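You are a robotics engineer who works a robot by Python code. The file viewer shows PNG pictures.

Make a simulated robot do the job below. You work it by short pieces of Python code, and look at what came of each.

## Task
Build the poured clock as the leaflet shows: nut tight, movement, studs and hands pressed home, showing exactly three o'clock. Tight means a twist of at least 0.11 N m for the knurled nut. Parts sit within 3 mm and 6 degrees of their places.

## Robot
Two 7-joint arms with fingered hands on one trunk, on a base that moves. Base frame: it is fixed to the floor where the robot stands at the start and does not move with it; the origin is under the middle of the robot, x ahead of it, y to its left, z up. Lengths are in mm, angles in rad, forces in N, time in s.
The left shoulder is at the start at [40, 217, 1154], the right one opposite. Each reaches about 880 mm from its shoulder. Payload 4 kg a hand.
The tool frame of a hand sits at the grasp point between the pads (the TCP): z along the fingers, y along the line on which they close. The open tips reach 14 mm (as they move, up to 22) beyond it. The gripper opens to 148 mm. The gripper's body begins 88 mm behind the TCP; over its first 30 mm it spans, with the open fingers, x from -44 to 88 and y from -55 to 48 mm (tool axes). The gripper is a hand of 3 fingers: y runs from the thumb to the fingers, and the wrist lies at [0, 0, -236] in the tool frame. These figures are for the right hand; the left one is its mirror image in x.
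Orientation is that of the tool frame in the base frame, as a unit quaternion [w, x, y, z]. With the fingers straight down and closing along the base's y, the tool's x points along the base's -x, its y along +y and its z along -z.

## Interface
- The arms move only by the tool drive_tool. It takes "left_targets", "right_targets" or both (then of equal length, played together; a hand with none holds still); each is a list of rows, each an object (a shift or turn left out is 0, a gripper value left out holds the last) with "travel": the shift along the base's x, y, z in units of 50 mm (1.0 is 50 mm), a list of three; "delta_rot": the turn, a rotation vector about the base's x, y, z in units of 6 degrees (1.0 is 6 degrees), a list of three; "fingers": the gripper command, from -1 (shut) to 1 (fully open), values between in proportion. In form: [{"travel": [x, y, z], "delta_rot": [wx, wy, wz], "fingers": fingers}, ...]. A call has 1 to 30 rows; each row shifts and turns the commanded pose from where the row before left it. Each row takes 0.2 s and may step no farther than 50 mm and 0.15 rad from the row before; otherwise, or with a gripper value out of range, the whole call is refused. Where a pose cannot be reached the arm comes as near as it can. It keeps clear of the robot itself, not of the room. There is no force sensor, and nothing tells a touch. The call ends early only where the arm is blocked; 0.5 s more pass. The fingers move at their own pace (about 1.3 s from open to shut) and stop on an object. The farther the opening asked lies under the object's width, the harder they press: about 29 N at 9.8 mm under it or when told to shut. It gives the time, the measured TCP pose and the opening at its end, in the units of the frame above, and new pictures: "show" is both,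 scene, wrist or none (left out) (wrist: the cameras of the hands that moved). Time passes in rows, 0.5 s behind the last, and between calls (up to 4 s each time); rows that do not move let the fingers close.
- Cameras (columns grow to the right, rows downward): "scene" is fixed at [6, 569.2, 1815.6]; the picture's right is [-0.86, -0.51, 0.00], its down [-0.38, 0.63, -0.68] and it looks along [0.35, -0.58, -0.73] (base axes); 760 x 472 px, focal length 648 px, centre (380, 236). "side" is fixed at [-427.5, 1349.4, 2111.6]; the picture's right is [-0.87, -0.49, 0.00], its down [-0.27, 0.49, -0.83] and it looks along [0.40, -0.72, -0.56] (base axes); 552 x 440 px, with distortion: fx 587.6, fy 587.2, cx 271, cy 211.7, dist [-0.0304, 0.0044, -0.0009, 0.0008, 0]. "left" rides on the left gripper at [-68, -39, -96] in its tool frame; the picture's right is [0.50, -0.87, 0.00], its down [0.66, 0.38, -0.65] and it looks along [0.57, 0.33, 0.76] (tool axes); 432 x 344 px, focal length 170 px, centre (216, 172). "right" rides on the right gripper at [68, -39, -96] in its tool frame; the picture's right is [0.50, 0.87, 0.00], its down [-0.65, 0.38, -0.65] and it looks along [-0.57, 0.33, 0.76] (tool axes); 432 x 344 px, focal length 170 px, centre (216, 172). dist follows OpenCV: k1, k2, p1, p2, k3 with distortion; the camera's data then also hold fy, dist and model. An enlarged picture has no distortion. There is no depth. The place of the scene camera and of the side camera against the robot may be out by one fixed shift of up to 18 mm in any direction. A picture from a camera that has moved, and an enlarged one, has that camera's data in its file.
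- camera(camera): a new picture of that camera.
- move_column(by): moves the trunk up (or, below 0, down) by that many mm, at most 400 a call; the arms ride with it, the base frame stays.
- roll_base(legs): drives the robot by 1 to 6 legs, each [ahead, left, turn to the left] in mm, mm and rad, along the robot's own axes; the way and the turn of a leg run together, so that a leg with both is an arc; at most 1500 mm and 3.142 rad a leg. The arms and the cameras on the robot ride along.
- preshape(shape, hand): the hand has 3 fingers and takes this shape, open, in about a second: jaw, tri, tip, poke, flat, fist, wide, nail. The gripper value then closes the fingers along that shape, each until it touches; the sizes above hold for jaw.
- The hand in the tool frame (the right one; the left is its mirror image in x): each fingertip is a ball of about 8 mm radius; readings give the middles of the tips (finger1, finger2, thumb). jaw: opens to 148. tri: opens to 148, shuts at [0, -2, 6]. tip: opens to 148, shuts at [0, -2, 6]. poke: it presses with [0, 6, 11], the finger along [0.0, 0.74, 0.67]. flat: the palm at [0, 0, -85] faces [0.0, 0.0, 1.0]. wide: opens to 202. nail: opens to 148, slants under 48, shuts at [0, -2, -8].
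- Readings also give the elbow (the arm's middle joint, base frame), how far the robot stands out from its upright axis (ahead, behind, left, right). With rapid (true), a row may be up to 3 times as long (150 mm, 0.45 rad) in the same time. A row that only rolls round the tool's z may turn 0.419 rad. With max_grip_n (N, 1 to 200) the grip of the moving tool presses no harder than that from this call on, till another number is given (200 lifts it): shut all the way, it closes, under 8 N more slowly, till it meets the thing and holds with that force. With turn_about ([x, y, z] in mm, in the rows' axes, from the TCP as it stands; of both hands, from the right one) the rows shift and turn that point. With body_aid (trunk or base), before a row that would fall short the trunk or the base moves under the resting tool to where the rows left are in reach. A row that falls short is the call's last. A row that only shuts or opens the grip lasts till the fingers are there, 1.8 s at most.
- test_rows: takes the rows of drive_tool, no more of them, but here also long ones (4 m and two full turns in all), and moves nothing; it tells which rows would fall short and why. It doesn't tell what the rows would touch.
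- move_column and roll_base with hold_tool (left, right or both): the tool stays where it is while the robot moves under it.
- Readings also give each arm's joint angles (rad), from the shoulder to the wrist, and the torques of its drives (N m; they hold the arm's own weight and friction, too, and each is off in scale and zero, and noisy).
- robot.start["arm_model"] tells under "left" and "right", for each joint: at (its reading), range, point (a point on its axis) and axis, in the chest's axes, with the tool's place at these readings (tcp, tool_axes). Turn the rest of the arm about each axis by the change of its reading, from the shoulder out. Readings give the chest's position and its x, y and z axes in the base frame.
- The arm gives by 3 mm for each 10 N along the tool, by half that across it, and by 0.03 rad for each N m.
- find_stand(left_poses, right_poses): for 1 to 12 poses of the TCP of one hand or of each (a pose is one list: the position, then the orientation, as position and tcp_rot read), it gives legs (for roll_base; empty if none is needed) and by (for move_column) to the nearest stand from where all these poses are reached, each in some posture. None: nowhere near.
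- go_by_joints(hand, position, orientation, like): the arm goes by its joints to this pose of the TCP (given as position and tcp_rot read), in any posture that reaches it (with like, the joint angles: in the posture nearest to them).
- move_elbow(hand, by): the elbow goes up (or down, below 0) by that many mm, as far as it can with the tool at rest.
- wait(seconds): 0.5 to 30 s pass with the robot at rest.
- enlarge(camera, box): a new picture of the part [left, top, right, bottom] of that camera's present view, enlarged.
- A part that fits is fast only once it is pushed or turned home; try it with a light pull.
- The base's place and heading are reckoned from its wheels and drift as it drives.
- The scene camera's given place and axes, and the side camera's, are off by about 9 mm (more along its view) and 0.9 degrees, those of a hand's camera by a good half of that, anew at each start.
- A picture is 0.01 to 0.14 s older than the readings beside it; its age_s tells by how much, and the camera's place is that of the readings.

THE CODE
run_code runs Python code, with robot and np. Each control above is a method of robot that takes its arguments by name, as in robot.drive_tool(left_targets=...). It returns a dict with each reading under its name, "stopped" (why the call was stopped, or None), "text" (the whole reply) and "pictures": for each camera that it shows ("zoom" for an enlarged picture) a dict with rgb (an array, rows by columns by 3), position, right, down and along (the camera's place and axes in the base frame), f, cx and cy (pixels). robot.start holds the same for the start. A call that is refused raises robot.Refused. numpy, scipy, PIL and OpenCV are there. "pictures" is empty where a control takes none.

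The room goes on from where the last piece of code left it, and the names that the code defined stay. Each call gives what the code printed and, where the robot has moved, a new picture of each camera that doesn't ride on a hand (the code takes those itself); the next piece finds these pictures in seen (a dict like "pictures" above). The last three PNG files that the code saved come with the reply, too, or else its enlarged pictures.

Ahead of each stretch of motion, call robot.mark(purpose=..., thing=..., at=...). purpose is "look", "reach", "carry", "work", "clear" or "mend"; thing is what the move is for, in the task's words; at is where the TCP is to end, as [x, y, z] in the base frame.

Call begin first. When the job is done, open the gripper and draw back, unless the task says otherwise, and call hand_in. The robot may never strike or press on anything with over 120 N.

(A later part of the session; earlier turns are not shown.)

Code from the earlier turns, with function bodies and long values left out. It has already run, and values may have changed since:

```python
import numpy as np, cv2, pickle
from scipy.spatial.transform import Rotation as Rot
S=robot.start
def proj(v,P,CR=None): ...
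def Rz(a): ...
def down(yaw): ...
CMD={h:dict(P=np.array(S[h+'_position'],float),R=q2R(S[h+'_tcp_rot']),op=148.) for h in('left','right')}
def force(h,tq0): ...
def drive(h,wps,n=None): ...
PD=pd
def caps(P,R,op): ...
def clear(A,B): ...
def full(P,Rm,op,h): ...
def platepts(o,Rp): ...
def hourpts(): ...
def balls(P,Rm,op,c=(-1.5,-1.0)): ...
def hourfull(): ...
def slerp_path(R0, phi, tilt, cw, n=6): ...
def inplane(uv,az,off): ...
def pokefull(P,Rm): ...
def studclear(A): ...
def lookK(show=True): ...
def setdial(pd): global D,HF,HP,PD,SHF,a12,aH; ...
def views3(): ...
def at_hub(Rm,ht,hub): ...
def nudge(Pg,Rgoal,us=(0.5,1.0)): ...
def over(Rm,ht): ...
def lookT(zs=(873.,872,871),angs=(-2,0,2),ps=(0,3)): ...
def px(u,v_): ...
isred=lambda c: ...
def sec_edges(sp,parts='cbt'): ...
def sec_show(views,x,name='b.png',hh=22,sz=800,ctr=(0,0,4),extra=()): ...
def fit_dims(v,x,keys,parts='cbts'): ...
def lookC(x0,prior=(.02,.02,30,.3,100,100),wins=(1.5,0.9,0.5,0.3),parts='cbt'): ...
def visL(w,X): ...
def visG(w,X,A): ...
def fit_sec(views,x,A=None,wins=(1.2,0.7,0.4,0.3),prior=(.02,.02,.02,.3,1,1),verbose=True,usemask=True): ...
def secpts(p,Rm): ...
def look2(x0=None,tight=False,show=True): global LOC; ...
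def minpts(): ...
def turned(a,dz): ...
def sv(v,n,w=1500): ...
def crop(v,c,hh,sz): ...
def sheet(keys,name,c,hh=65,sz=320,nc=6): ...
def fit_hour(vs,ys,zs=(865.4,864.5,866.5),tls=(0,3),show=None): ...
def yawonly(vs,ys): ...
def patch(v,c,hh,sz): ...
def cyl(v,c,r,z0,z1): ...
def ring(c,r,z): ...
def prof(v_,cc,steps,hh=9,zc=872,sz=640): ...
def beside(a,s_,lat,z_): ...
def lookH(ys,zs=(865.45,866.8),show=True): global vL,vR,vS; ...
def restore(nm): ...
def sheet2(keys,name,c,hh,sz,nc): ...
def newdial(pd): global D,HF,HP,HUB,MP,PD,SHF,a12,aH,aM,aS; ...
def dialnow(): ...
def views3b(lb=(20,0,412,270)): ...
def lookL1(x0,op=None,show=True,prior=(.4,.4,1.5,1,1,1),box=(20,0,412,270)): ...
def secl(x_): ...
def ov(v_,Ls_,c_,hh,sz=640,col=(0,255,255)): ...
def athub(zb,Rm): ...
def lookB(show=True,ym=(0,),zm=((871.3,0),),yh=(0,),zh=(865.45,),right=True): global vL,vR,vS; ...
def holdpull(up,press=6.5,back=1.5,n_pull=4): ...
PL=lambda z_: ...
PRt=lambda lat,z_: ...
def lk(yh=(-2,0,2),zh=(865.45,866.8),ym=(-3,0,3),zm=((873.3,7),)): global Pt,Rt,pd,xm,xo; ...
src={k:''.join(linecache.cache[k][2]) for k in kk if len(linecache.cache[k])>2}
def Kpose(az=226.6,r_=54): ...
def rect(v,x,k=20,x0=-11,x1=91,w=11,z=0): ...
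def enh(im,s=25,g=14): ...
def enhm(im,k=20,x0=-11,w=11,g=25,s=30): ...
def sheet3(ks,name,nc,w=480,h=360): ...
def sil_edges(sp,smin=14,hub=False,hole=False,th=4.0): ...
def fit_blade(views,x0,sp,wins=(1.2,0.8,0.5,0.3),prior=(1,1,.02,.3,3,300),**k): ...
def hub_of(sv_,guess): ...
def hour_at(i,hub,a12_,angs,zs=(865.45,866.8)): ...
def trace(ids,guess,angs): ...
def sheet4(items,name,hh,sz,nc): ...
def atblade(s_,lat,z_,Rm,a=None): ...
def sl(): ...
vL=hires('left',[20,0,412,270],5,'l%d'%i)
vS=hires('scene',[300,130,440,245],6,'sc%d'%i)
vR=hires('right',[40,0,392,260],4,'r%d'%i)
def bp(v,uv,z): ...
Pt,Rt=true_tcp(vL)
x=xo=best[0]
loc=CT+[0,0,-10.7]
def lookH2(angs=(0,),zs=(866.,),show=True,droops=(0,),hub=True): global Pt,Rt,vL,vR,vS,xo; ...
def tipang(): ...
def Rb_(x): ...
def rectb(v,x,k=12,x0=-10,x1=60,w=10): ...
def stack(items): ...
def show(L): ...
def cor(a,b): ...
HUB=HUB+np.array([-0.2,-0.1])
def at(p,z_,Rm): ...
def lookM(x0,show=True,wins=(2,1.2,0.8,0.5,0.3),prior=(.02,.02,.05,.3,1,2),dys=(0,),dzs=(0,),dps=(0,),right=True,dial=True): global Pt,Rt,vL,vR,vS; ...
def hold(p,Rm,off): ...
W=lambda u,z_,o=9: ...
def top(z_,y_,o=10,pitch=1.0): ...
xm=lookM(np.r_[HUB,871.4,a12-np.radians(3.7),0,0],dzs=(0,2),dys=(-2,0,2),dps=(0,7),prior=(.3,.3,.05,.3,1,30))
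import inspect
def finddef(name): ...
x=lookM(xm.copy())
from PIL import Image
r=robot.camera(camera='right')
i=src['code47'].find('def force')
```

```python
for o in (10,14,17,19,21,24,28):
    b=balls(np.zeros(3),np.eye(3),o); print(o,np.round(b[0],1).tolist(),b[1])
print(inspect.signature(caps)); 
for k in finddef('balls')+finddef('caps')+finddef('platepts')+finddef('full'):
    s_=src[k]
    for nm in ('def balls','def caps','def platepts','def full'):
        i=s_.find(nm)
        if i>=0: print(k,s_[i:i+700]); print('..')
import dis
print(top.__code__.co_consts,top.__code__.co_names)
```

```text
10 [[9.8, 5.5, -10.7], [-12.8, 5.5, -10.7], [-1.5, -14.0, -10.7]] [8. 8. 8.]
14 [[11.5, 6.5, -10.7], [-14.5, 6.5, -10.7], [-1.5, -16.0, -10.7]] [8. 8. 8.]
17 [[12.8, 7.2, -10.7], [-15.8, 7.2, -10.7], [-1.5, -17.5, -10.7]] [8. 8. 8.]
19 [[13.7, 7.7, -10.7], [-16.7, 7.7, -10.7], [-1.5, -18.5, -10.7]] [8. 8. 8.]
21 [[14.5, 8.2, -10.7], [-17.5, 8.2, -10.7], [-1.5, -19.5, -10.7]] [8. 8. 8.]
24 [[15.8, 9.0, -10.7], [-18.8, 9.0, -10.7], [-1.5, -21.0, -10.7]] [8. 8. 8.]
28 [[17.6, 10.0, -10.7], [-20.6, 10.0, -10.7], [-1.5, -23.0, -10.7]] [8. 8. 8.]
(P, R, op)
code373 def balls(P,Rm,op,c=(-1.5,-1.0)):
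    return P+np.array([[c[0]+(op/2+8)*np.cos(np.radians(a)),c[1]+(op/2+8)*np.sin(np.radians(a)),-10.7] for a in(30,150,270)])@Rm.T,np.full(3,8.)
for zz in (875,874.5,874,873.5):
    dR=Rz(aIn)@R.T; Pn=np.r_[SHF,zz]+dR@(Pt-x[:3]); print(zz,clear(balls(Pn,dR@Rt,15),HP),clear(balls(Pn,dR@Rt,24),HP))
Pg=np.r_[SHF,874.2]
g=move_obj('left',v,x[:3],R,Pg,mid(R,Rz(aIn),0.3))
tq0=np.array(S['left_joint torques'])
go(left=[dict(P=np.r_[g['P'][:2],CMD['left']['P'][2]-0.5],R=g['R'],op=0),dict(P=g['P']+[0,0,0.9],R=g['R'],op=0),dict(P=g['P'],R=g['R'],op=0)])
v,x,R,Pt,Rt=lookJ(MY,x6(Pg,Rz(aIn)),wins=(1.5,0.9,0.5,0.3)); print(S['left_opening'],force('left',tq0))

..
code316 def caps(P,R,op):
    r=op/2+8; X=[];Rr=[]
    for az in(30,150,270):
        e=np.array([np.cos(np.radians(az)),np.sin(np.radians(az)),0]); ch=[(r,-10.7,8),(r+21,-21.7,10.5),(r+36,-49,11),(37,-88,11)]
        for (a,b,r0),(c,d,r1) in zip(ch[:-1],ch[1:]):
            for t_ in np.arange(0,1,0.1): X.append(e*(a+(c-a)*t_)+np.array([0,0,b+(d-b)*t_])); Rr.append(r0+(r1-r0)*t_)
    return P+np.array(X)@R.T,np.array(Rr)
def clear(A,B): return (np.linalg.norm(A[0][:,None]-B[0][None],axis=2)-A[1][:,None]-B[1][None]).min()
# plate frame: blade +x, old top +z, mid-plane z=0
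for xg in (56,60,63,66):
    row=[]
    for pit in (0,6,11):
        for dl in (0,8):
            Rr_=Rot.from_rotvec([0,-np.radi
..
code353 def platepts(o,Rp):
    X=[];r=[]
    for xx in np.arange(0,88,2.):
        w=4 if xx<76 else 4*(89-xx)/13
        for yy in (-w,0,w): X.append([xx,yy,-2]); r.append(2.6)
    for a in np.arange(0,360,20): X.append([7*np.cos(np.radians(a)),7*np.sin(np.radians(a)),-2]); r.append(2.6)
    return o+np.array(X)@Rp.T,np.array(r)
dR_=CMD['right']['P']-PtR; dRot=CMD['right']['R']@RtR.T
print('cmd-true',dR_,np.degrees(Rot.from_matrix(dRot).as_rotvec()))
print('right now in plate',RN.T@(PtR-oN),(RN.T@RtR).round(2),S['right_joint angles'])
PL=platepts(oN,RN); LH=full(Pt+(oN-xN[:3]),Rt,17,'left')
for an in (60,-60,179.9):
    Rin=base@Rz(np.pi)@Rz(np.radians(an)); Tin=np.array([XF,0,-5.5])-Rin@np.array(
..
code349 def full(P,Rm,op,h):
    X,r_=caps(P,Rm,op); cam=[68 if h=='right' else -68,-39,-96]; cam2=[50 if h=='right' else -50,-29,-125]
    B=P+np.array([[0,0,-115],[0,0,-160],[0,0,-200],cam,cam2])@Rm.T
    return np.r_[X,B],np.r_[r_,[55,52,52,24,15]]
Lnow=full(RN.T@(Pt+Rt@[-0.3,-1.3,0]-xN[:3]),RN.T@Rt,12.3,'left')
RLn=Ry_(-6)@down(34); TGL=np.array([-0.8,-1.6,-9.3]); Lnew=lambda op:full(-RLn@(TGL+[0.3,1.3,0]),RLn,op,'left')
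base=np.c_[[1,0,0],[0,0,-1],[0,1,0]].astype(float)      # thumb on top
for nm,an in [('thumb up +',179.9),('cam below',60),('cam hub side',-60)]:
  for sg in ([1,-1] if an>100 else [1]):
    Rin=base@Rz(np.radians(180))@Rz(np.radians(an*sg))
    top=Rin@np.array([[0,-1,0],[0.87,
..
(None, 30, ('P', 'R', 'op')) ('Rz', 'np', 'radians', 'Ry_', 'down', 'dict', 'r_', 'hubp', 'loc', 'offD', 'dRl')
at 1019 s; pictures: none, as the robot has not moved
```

```python
import cv2
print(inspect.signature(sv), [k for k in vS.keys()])
def prj(v,X):
    X=np.atleast_2d(X); d=X-np.array(v['position']); z=d@np.array(v['along'])
    return np.c_[v['cx']+v['f']*(d@np.array(v['right']))/z, v['cy']+v['f']*(d@np.array(v['down']))/z], z
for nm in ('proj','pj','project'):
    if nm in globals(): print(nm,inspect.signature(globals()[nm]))
print(src['code6'][:1500])
```

```text
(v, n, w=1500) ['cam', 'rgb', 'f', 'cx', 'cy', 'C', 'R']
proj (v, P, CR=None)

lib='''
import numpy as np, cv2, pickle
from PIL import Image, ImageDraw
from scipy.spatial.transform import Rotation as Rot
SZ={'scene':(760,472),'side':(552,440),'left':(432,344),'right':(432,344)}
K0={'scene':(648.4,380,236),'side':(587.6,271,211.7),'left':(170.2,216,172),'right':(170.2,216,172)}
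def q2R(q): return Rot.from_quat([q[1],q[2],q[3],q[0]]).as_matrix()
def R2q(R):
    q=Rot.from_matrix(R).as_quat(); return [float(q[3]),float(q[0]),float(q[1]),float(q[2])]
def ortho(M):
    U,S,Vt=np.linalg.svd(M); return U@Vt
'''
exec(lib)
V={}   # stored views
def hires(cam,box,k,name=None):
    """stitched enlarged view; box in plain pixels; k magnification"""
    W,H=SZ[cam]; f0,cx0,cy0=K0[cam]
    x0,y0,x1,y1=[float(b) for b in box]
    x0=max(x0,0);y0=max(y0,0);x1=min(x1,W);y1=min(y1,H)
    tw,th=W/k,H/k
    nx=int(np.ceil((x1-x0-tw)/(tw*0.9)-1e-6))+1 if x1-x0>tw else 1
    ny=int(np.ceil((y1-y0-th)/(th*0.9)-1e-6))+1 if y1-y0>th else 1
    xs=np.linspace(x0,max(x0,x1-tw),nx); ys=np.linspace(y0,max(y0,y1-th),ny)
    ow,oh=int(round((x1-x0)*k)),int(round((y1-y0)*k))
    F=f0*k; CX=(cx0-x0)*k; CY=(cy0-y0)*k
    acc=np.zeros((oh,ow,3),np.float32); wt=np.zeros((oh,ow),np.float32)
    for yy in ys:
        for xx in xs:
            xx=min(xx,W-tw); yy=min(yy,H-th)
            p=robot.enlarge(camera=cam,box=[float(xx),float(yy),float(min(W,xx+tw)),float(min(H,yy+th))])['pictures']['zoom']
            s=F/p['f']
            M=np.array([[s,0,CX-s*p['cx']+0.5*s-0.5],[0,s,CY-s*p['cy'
at 1019 s; pictures: none, as the robot has not moved
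```

```python
def drawballs(v,sets,ctr,hh=30,sz=650):
    c_=proj(v,np.array([ctr]))[0]; dist=np.linalg.norm(v['C']-ctr); hp=v['f']*hh/dist
    k=sz/(2*hp); M=np.array([[k,0,-(c_[0]-hp)*k],[0,k,-(c_[1]-hp)*k]])
    im=cv2.warpAffine(np.clip(255*(v['rgb']/255.)**0.7,0,255).astype(np.uint8),M,(sz,sz),flags=cv2.INTER_CUBIC)
    for X,col in sets:
        for p in X:
            d=p-v['C']; L_=np.linalg.norm(d); d/=L_; a=np.cross(d,[0,0,1.]); a/=np.linalg.norm(a); b=np.cross(d,a)
            ring_=np.array([p+8*(a*np.cos(t)+b*np.sin(t)) for t in np.linspace(0,2*np.pi,60)])
            q=(proj(v,ring_)-(c_-hp))*k
            cv2.polylines(im,[np.round(q*8).astype(np.int32)],True,col,1,cv2.LINE_AA,3)
    return im
A1=Pt+np.array(S['left_fingertips'])@Rt.T; A2=balls(Pt,Rt,S['left_opening'])[0]
print(A1,A2,np.array(S['left_position']) if 'left_position' in S else [k for k in S.keys()],Pt)
Image.fromarray(np.hstack([drawballs(v_,[(A1,(255,0,0)),(A2,(255,255,0))],np.r_[HUB,878.]) for v_ in (vL,vS,vR)])).save('a.png')
```

```text
[[ 506.4  -288.13  878.78]
 [ 481.53 -310.72  879.52]
 [ 513.15 -320.1   879.16]] [[ 483.97 -309.62  882.27]
 [ 507.81 -287.96  881.75]
 [ 514.64 -319.45  881.73]] [ 502.5 -306.5  872.3] [ 500.16 -305.98  871.25]
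at 1019 s; pictures: a.png
```

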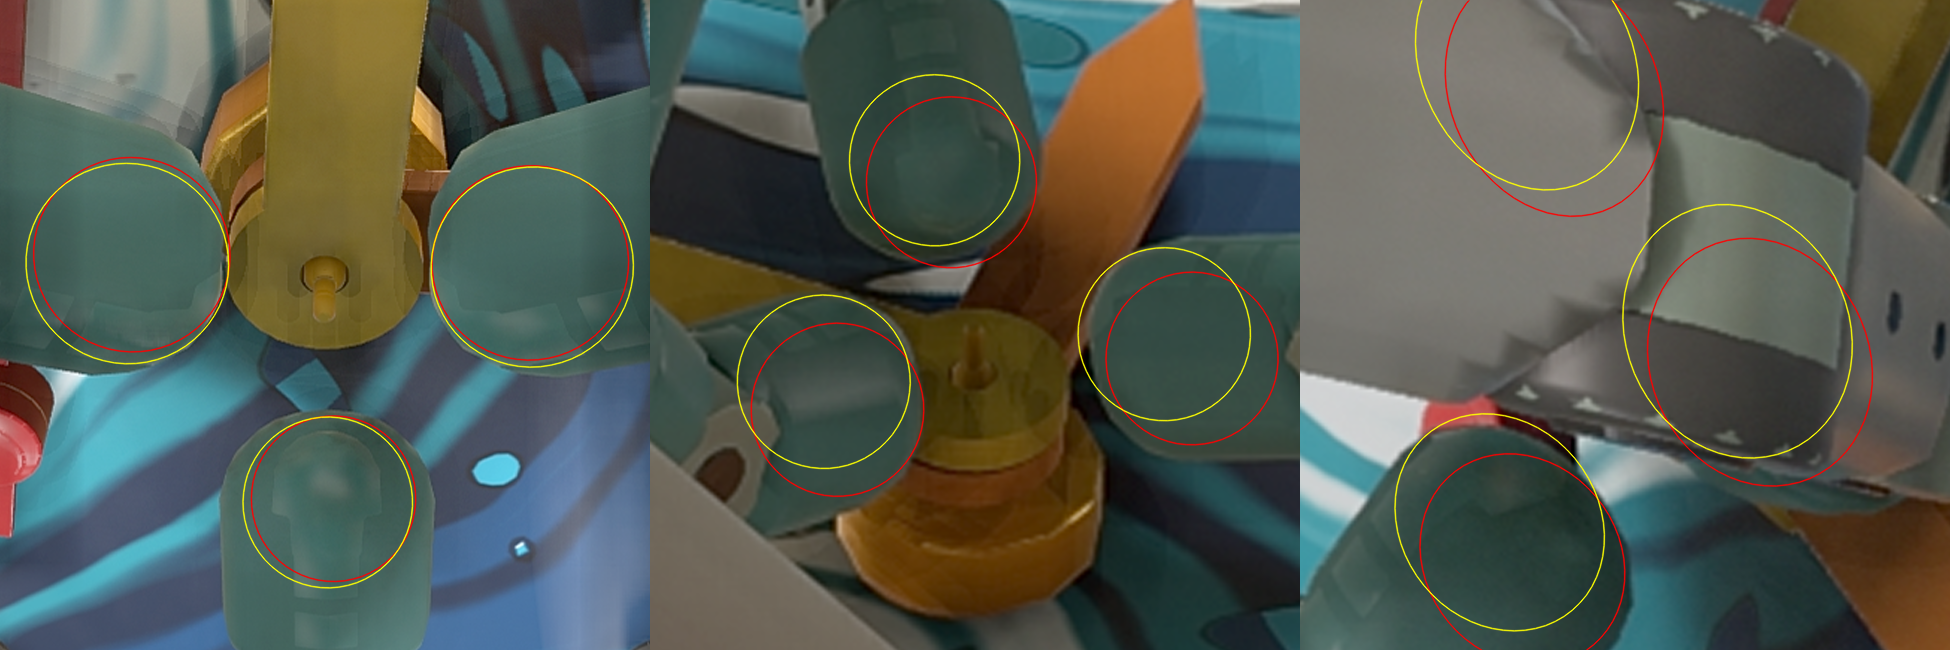

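```python
c=CMD['left']; R0=c['R'].copy(); gc=Pt+Rt@loc          # true ball-plane centre
cen=np.r_[x[:2]] if abs(x[2]-871.5)<1 else HUB
cen=np.array([501.9,-305.3])
dxy=cen-gc[:2]+np.array([0.06,-0.2])
P1=c['P']+np.r_[dxy,874.8-gc[2]-0.4]
print(gc,P1-c['P'])
robot.mark(purpose='mend',thing='minute hand',at=P1.tolist())
drive('left',[dict(P=c['P']+(P1-c['P'])*u,R=R0,op=o) for u,o in ((0.3,25),(0.65,25),(0.9,25),(1,25))],n=12)
tq0=np.array(S['left_joint torques']); print(S['left_opening'],S['left_fingertips'],S['left_position'])
x=lookM(xm.copy(),right=False)
```

```text
[ 501.97 -305.63  881.92] [-0.01  0.13 -7.52]
24.9 [[-18.6, 9.5, -7.6], [17.7, 9.7, -8.0], [-0.4, -21.4, -7.0]] [501.7, -307.2, 864.3]
scene: moved [ 0.12 -0.17] 0.27 deg [8]
l450 n 20 med 0.07 max 1.06 e [-0.34 -0.01  0.11  0.25  0.47 -4.71]
minute [ 501.99 -305.28  871.66] -hub [0.21 0.14] from12 3.6 droop 0.0 roll -2.0 [131, 64] 0.080 146
grip centre - its hub [-0.4  -1.09  3.2 ] ball z 874.86 yaw-blade 33.9 cmd-true [ 0.54 -0.26  0.42] op 24.9 t 1019.9
at 1020 s; pictures: scene, side, a.png, b.png
```

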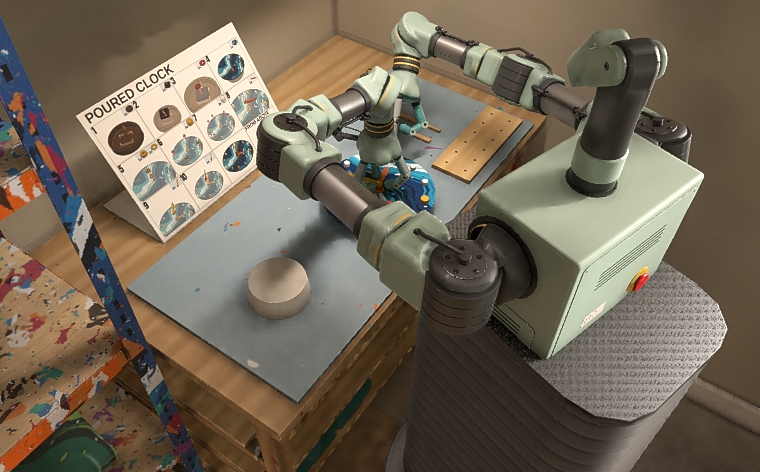

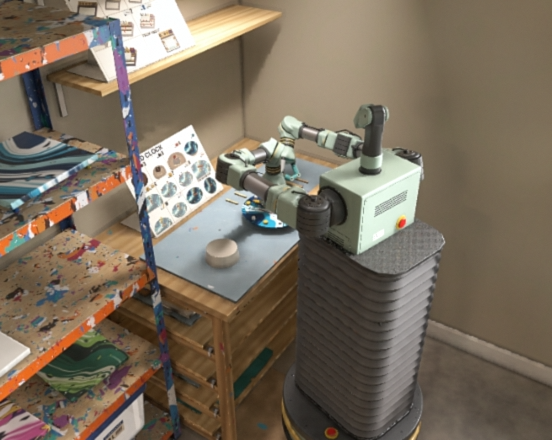

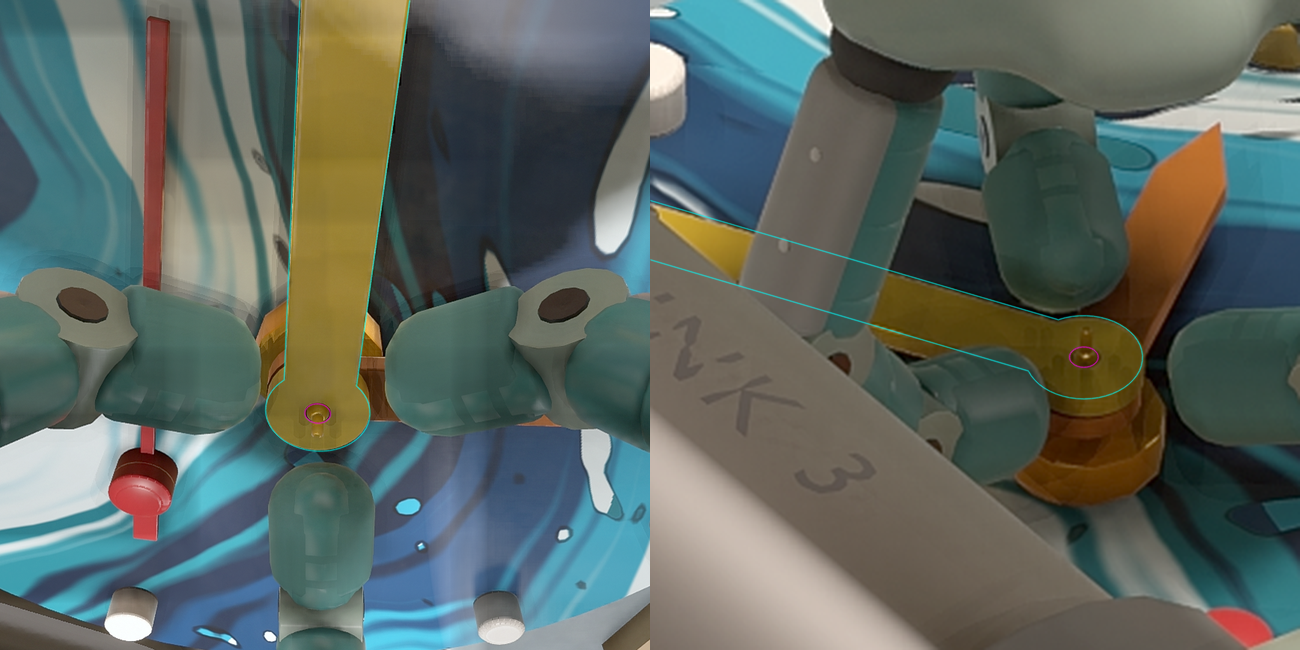

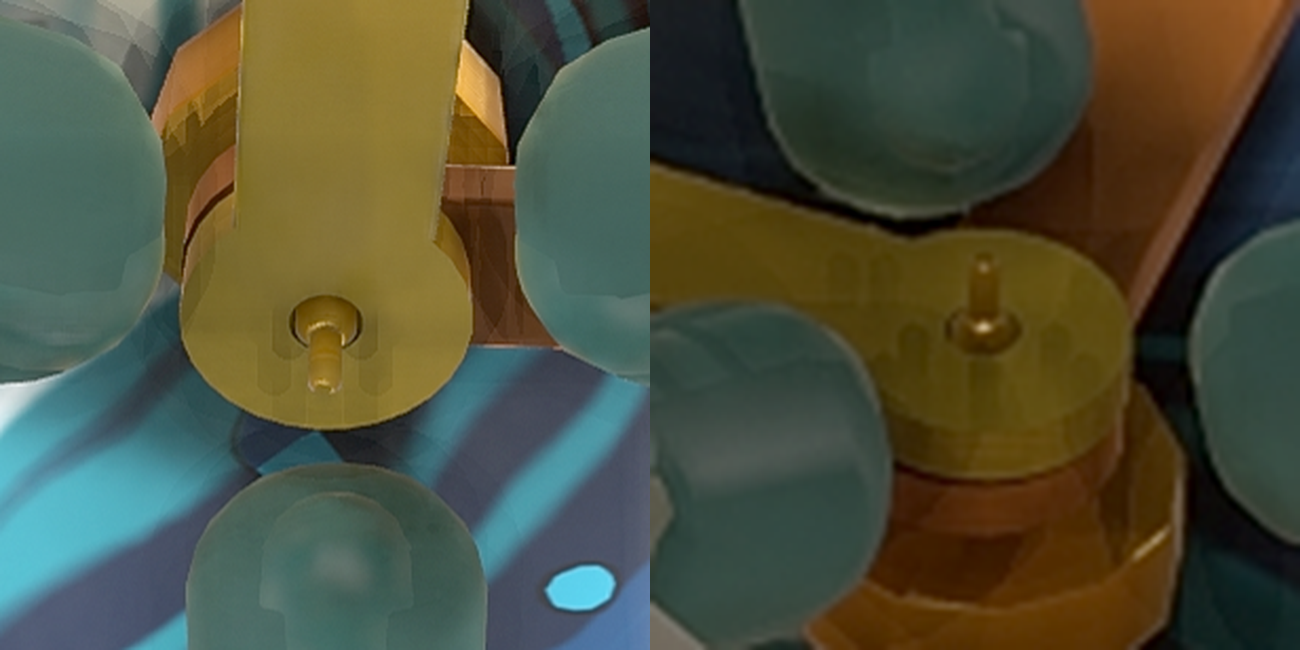

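```python
c=CMD['left']; R0=c['R'].copy()
P1=c['P']+np.array([0.35,0.8,-0.3]); P2=P1+[0,0,-0.6]
robot.mark(purpose='mend',thing='minute hand',at=(P2+[0,0,3.8]).tolist())
drive('left',[dict(P=P1,R=R0,op=19),dict(P=P2,R=R0,op=11),dict(P=P2,R=R0,op=11)],n=12)
print(S['t'],S['left_opening'],S['left_fingertips'],force('left',tq0))
g0=P2+R0@loc
def turned(dz,da,dxy=(0,0)):
    R_=Rz(np.radians(da))@R0; return dict(P=g0+np.r_[dxy,dz]-R_@loc,R=R_,op=11)
drive('left',[turned(1.3,0,(.1,.1)),turned(2.6,0,(.2,.2)),turned(3.8,0,(.3,.3)),turned(4.0,1.7,(.3,.3)),turned(4.0,3.4,(.3,.3))])
print(S['t'],S['left_opening'],S['left_fingertips'],force('left',tq0))
x=lookM(xm.copy(),dys=(0,3.4),dzs=(0,2,4),right=False)
print(S['t'],S['left_opening'],S['left_fingertips'],force('left',tq0))
```

```text
1021.3 15.3 [[-12.1, 6.7, -8.8], [11.6, 6.9, -9.2], [-1.3, -16.2, -8.1]] [-1.92 -0.2  -0.79]
1022.8 13.8 [[-12.1, 6.7, -8.8], [11.6, 6.9, -9.2], [-0.2, -15.3, -9.3]] [-1.09 -1.08 -0.4 ]
scene: moved [0.01 0.08] 0.40 deg [8]
dial [ 502.11 -304.77] 12.41 hub [ 501.79 -305.34]
l452 n 19 med 0.04 max 0.42 e [-0.76  0.62  0.65  0.34  0.97  0.4 ]
minute [ 502.01 -304.97  874.51] -hub [0.22 0.38] from12 1.4 droop -5.6 roll -5.5 [100, 47] 0.065 117
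grip centre - its hub [ 0.13 -0.15  3.8 ] ball z 878.31 yaw-blade 34.9 cmd-true [ 0.63 -0.38  0.07] op 13.8 t 1022.8
1022.8 13.8 [[-12.1, 6.7, -8.8], [11.6, 6.9, -9.2], [-0.2, -15.3, -9.3]] [-1.09 -1.08 -0.4 ]
at 1023 s; pictures: scene, side, a.png, b.png
```

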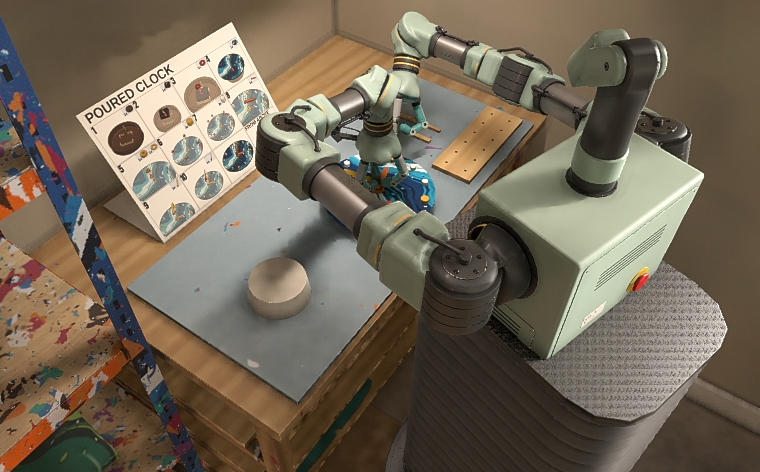

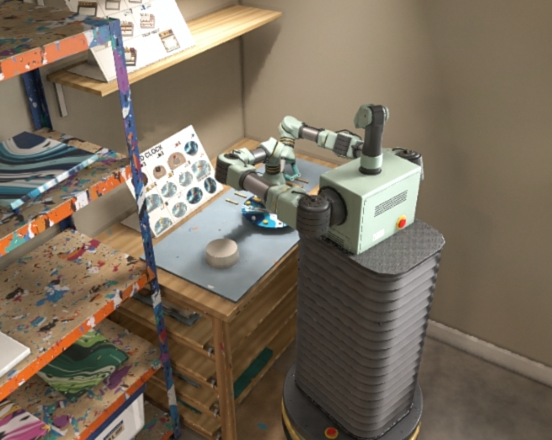

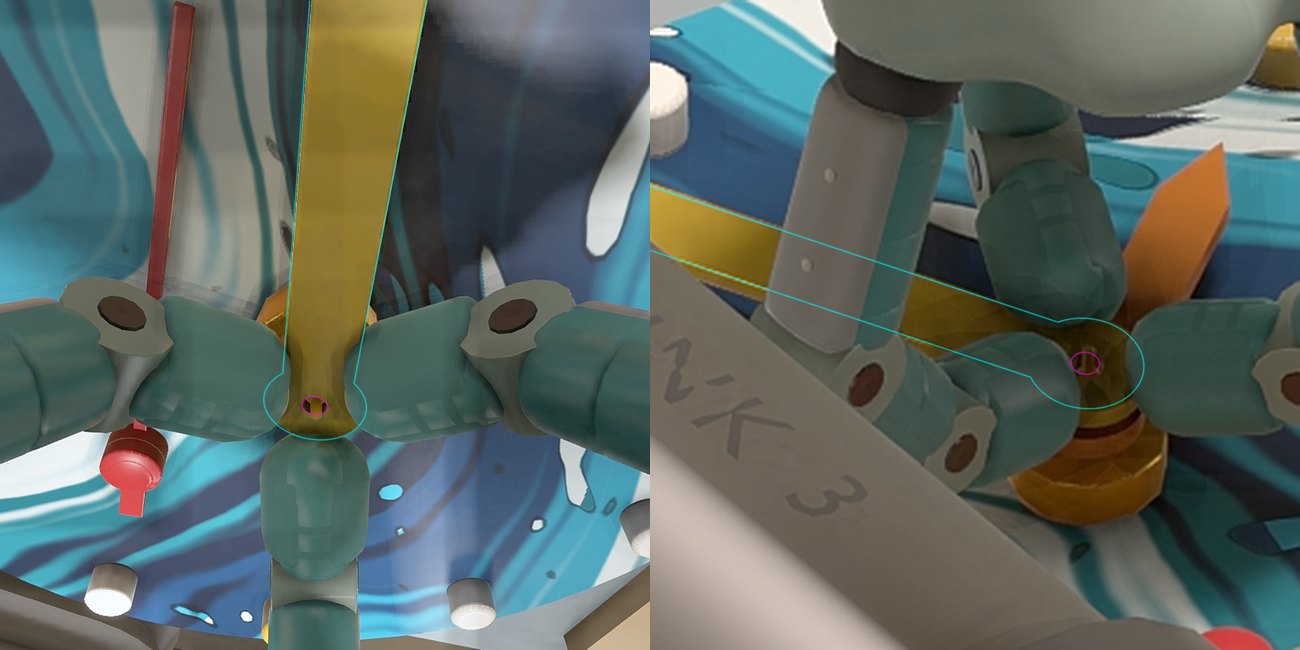

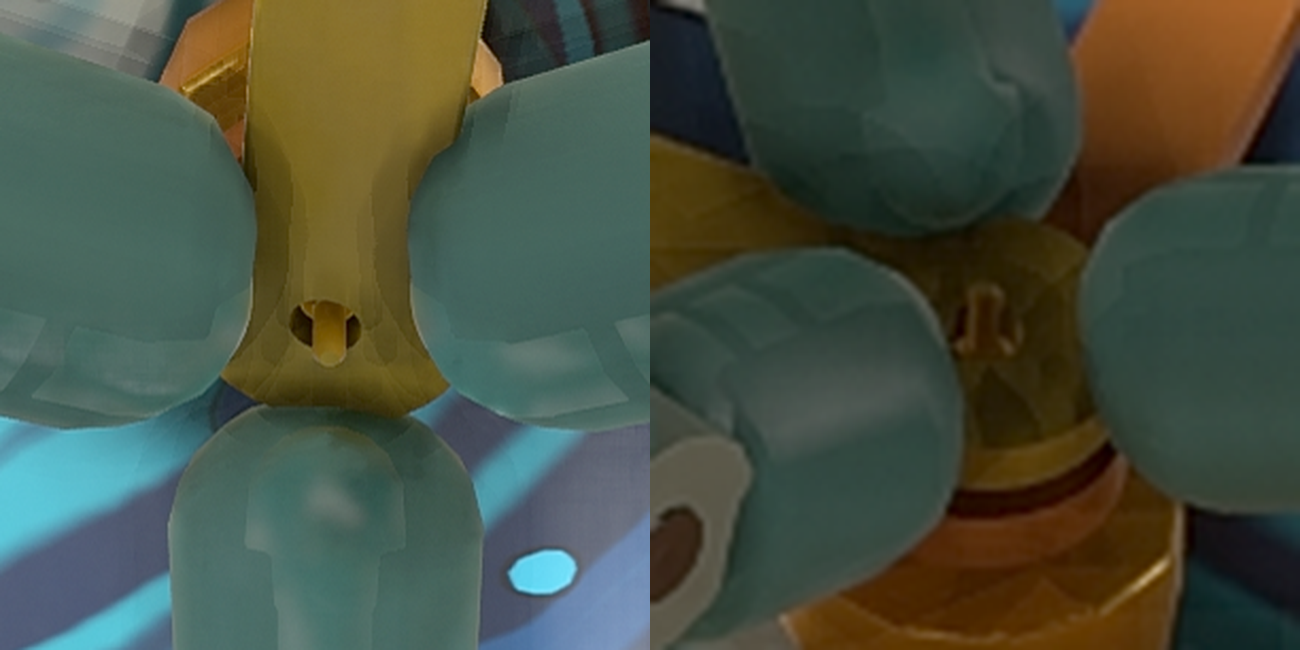

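```python
xm=x.copy(); c=CMD['left']; R0=c['R'].copy(); g0=c['P']+R0@loc
robot.mark(purpose='work',thing='minute hand',at=(c['P']+[0,0,-8]).tolist())
dd=(-0.1,-0.25)
drive('left',[turned(-0.3,1.4,dd),turned(-1.3,1.4,dd),turned(-2.5,1.4,dd),turned(-3.8,1.4,dd),turned(-5.3,1.4,dd),turned(-6.8,1.4,dd),turned(-8.0,1.4,dd)])
print(S['t'],S['left_opening'],S['left_fingertips'],force('left',tq0))
drive('left',[turned(-6.0,1.4,dd),turned(-4.4,1.4,dd)],n=4)
print(S['t'],S['left_opening'],S['left_fingertips'],force('left',tq0))
x=lookM(np.r_[HUB+[.15,.14],871.5,PD[3],0,0],dys=(0,-2),dzs=(0,),right=False)
```

```text
1024.7 14.6 [[-12.1, 6.7, -8.8], [11.6, 6.9, -9.2], [-0.1, -13.9, -9.0]] [-2.31  0.91  8.85]
1025.7 14.6 [[-12.1, 6.7, -8.8], [12.7, 7.3, -9.2], [-0.1, -13.9, -9.0]] [-1.46  0.53  3.39]
scene: moved [ 0.07 -0.21] -0.14 deg [7]
l454 n 17 med 0.06 max 0.39 e [ 0.27  1.18  1.25 -1.02 -0.33  0.66]
minute [ 501.51 -304.87  871.34] -hub [-0.27  0.47] from12 -1.0 droop -6.2 roll -7.9 [107, 49] 0.050 122
grip centre - its hub [0.59 0.17 3.81] ball z 875.15 yaw-blade 34.0 cmd-true [ 0.57 -1.05 -1.17] op 14.6 t 1025.7
at 1026 s; pictures: scene, side, a.png, b.png
```

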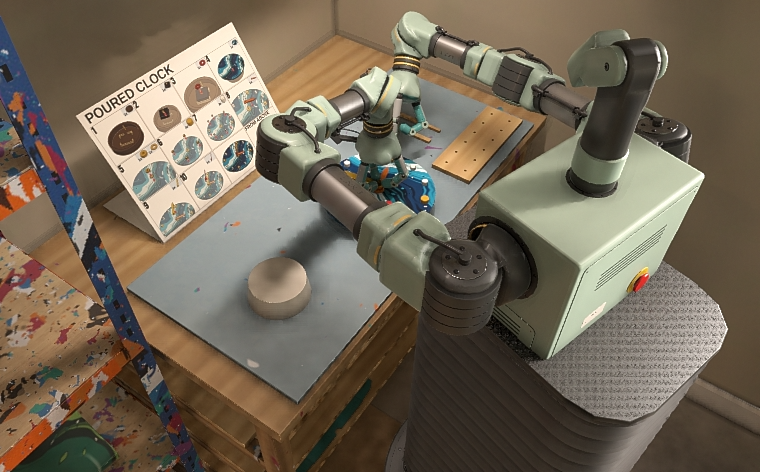

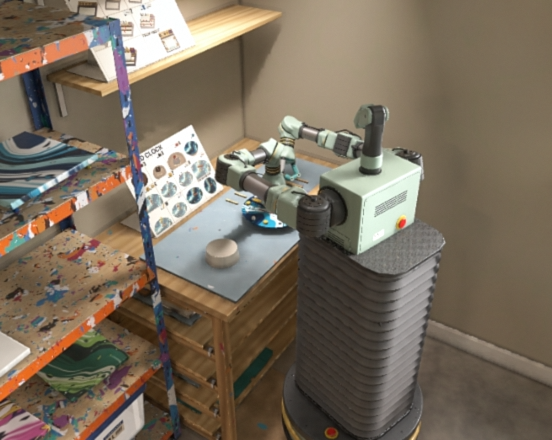

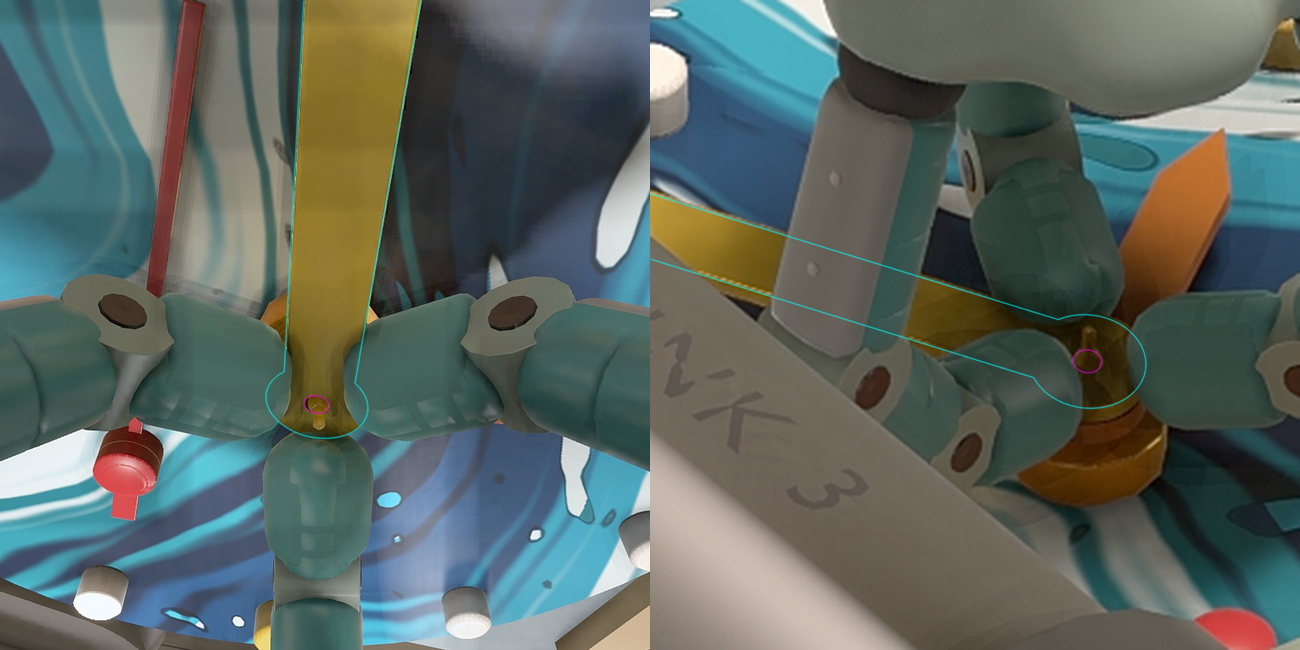

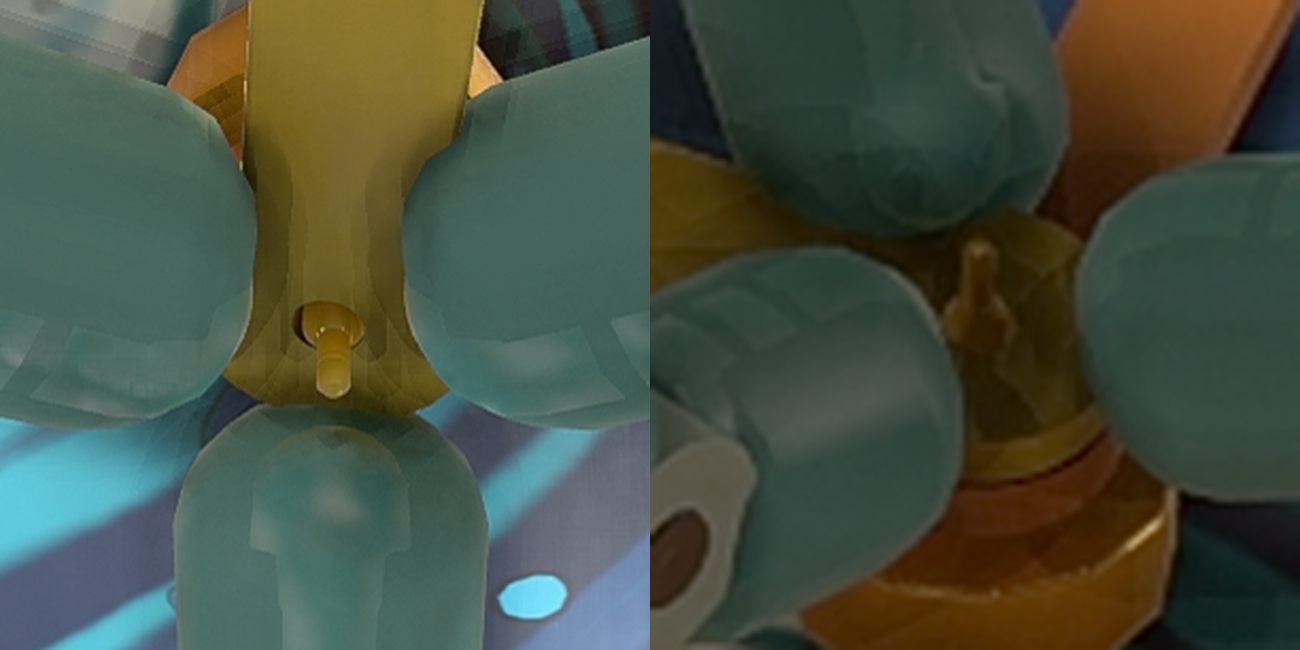

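```python
c=CMD['left']
robot.mark(purpose='work',thing='minute hand',at=(c['P']+[0,0,1.2]).tolist())
drive('left',[dict(P=c['P']+[0,0,0.3],R=c['R'],op=17),dict(P=c['P']+[0,0,1.0],R=c['R'],op=21)],n=4)
print(S['t'],S['left_opening'],S['left_fingertips'],force('left',tq0))
x=lookM(np.r_[HUB+[.15,.14],871.5,PD[3],0,0],dys=(0,-2,2),dzs=(0,),dps=(0,6),right=True)
```

```text
1026.9 20.7 [[-15.6, 9.5, -8.2], [16.9, 8.8, -7.7], [-0.5, -18.2, -7.7]] [-0.25 -1.16 -1.54]
scene: moved [ 0.06 -0.21] -0.27 deg [8]
l456 n 18 med 0.06 max 0.39 e [ 0.26  1.14  1.11 -0.69 -0.57  0.74]
r456 n 19 med 0.07 max 1.54 e [-0.63  2.88  1.41 -0.79  1.23  0.68]
minute [ 502.59 -304.96  871.93] -hub [0.8  0.38] from12 0.2 droop 8.8 roll 1.3 [105, 52, 34] 0.059 159
grip centre - its hub [-0.49  0.22  2.64] ball z 874.58 yaw-blade 35.2 cmd-true [ 0.58 -1.02  0.4 ] op 20.7 t 1026.9
at 1027 s; pictures: scene, side, a.png, b.png
```

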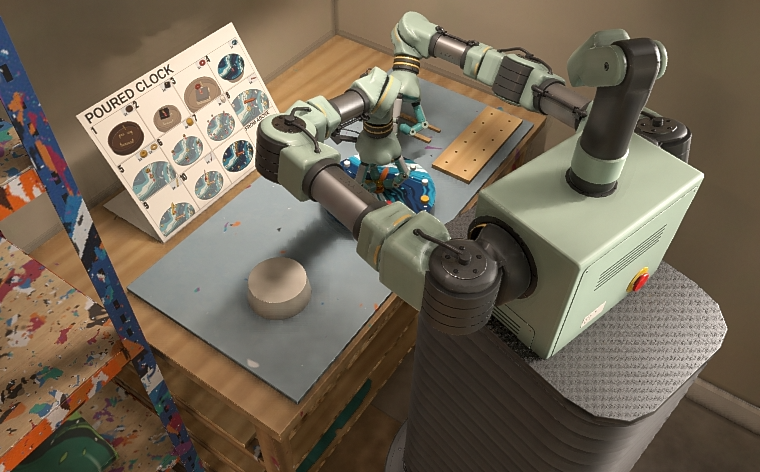

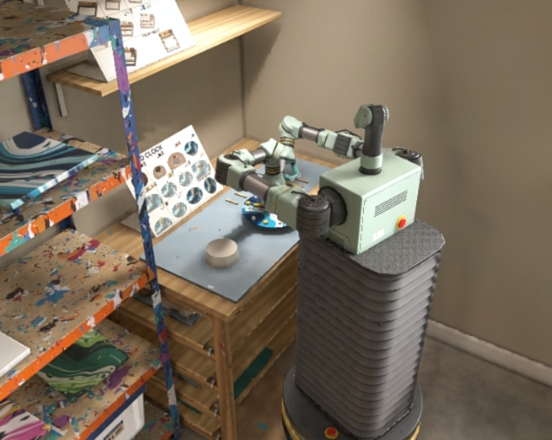

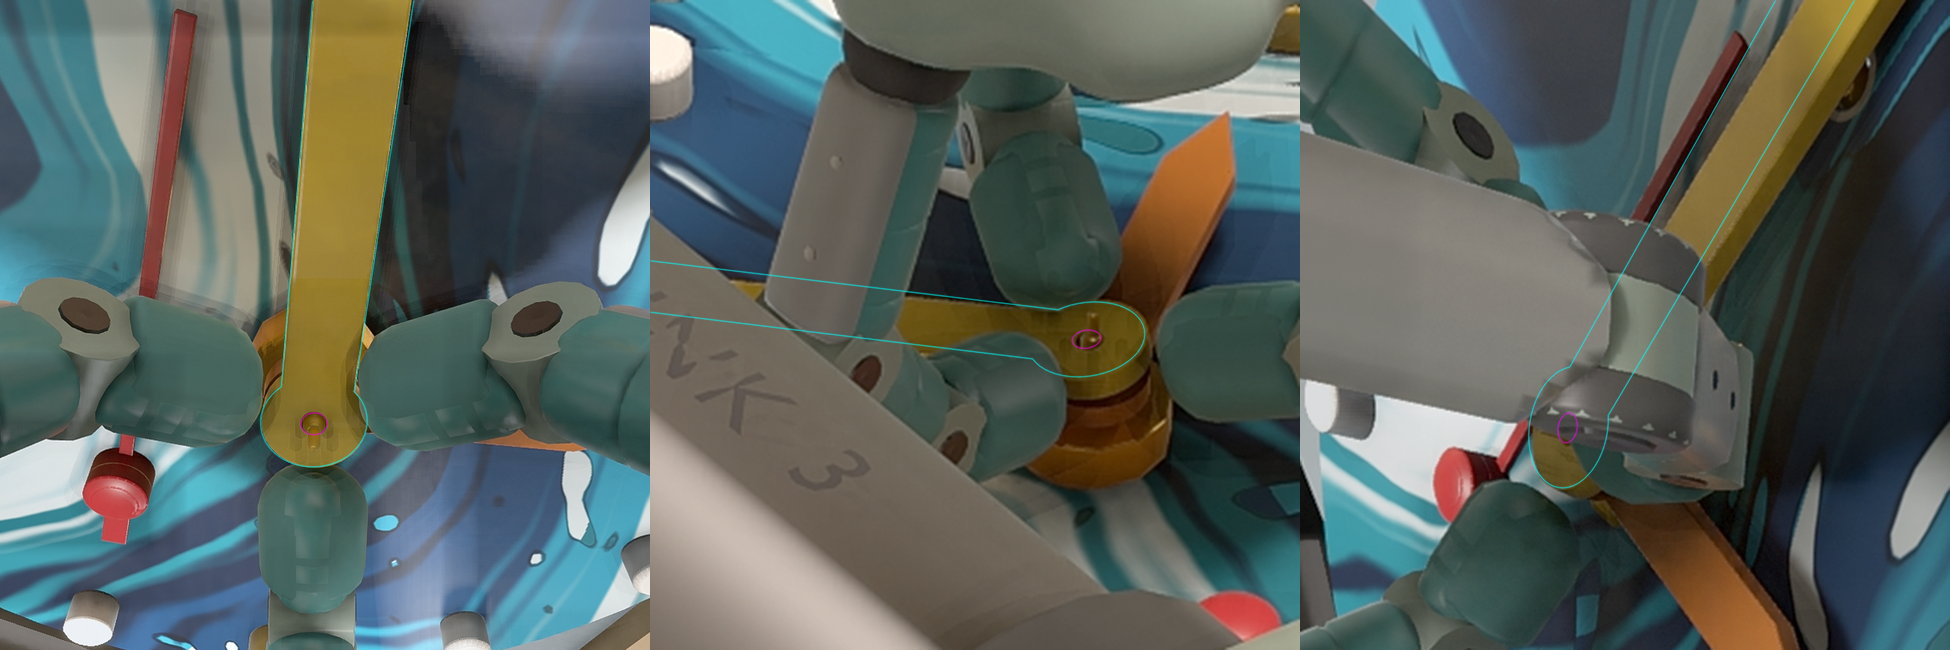

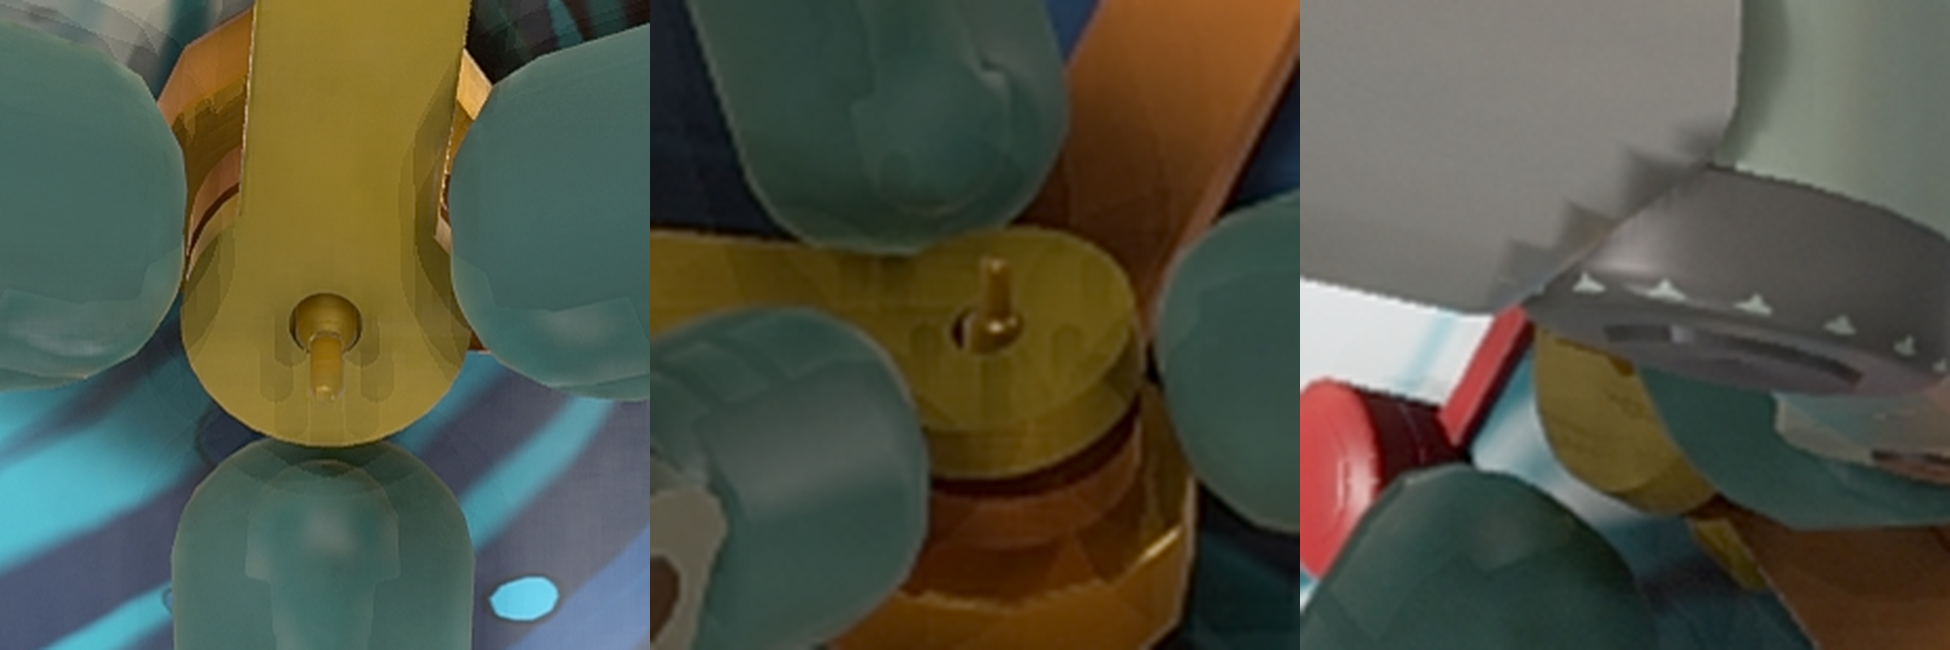

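```python
xm=x.copy(); c=CMD['left']; R0=c['R'].copy(); g0=c['P']+R0@loc; gc=Pt+Rt@loc
print(gc,g0,np.degrees(Rot.from_matrix(Rt@down(47.2).T).as_rotvec()))
def tw(dz,da,dxy,op):
    R_=Rz(np.radians(da))@R0; return dict(P=g0+np.r_[dxy,dz]-R_@loc,R=R_,op=op)
dd=np.array([502.1,-305.3])-gc[:2]
robot.mark(purpose='work',thing='minute hand',at=tw(7,-5.2,dd,10)['P'].tolist())
drive('left',[tw(1.8,-1,dd*.3,22),tw(4.5,-3,dd*.7,22),tw(7.0,-4.8,dd,19),tw(8.2,-5.2,dd,14),tw(8.0,-5.2,dd,10),tw(7.4,-5.2,dd,10)],n=25)
print(S['t'],S['left_opening'],S['left_fingertips'],force('left',tq0))
x=lookM(xm.copy(),dys=(0,-2,2),right=False)
```

```text
[ 502.1  -304.74  874.58] [ 502.64 -305.76  874.98] [-0.36  1.02  0.22]
1029.0 9.8 [[-10.6, 7.9, -8.3], [11.0, 6.8, -8.1], [0.2, -12.1, -7.9]] [ 0.05 -0.37 -0.6 ]
scene: moved [ 0.06 -0.16] -0.11 deg [9]
l458 n 19 med 0.06 max 0.38 e [ 0.18  0.39  0.46 -0.29  0.62 -0.24]
minute [ 502.67 -305.23  871.53] -hub [0.88 0.11] from12 0.1 droop 12.4 roll 1.1 [98, 20] 0.066 87
grip centre - its hub [-0.75 -0.41 10.55] ball z 882.08 yaw-blade 30.1 cmd-true [ 0.74 -0.61  0.29] op 9.8 t 1029.0
at 1029 s; pictures: scene, side, a.png, b.png
```

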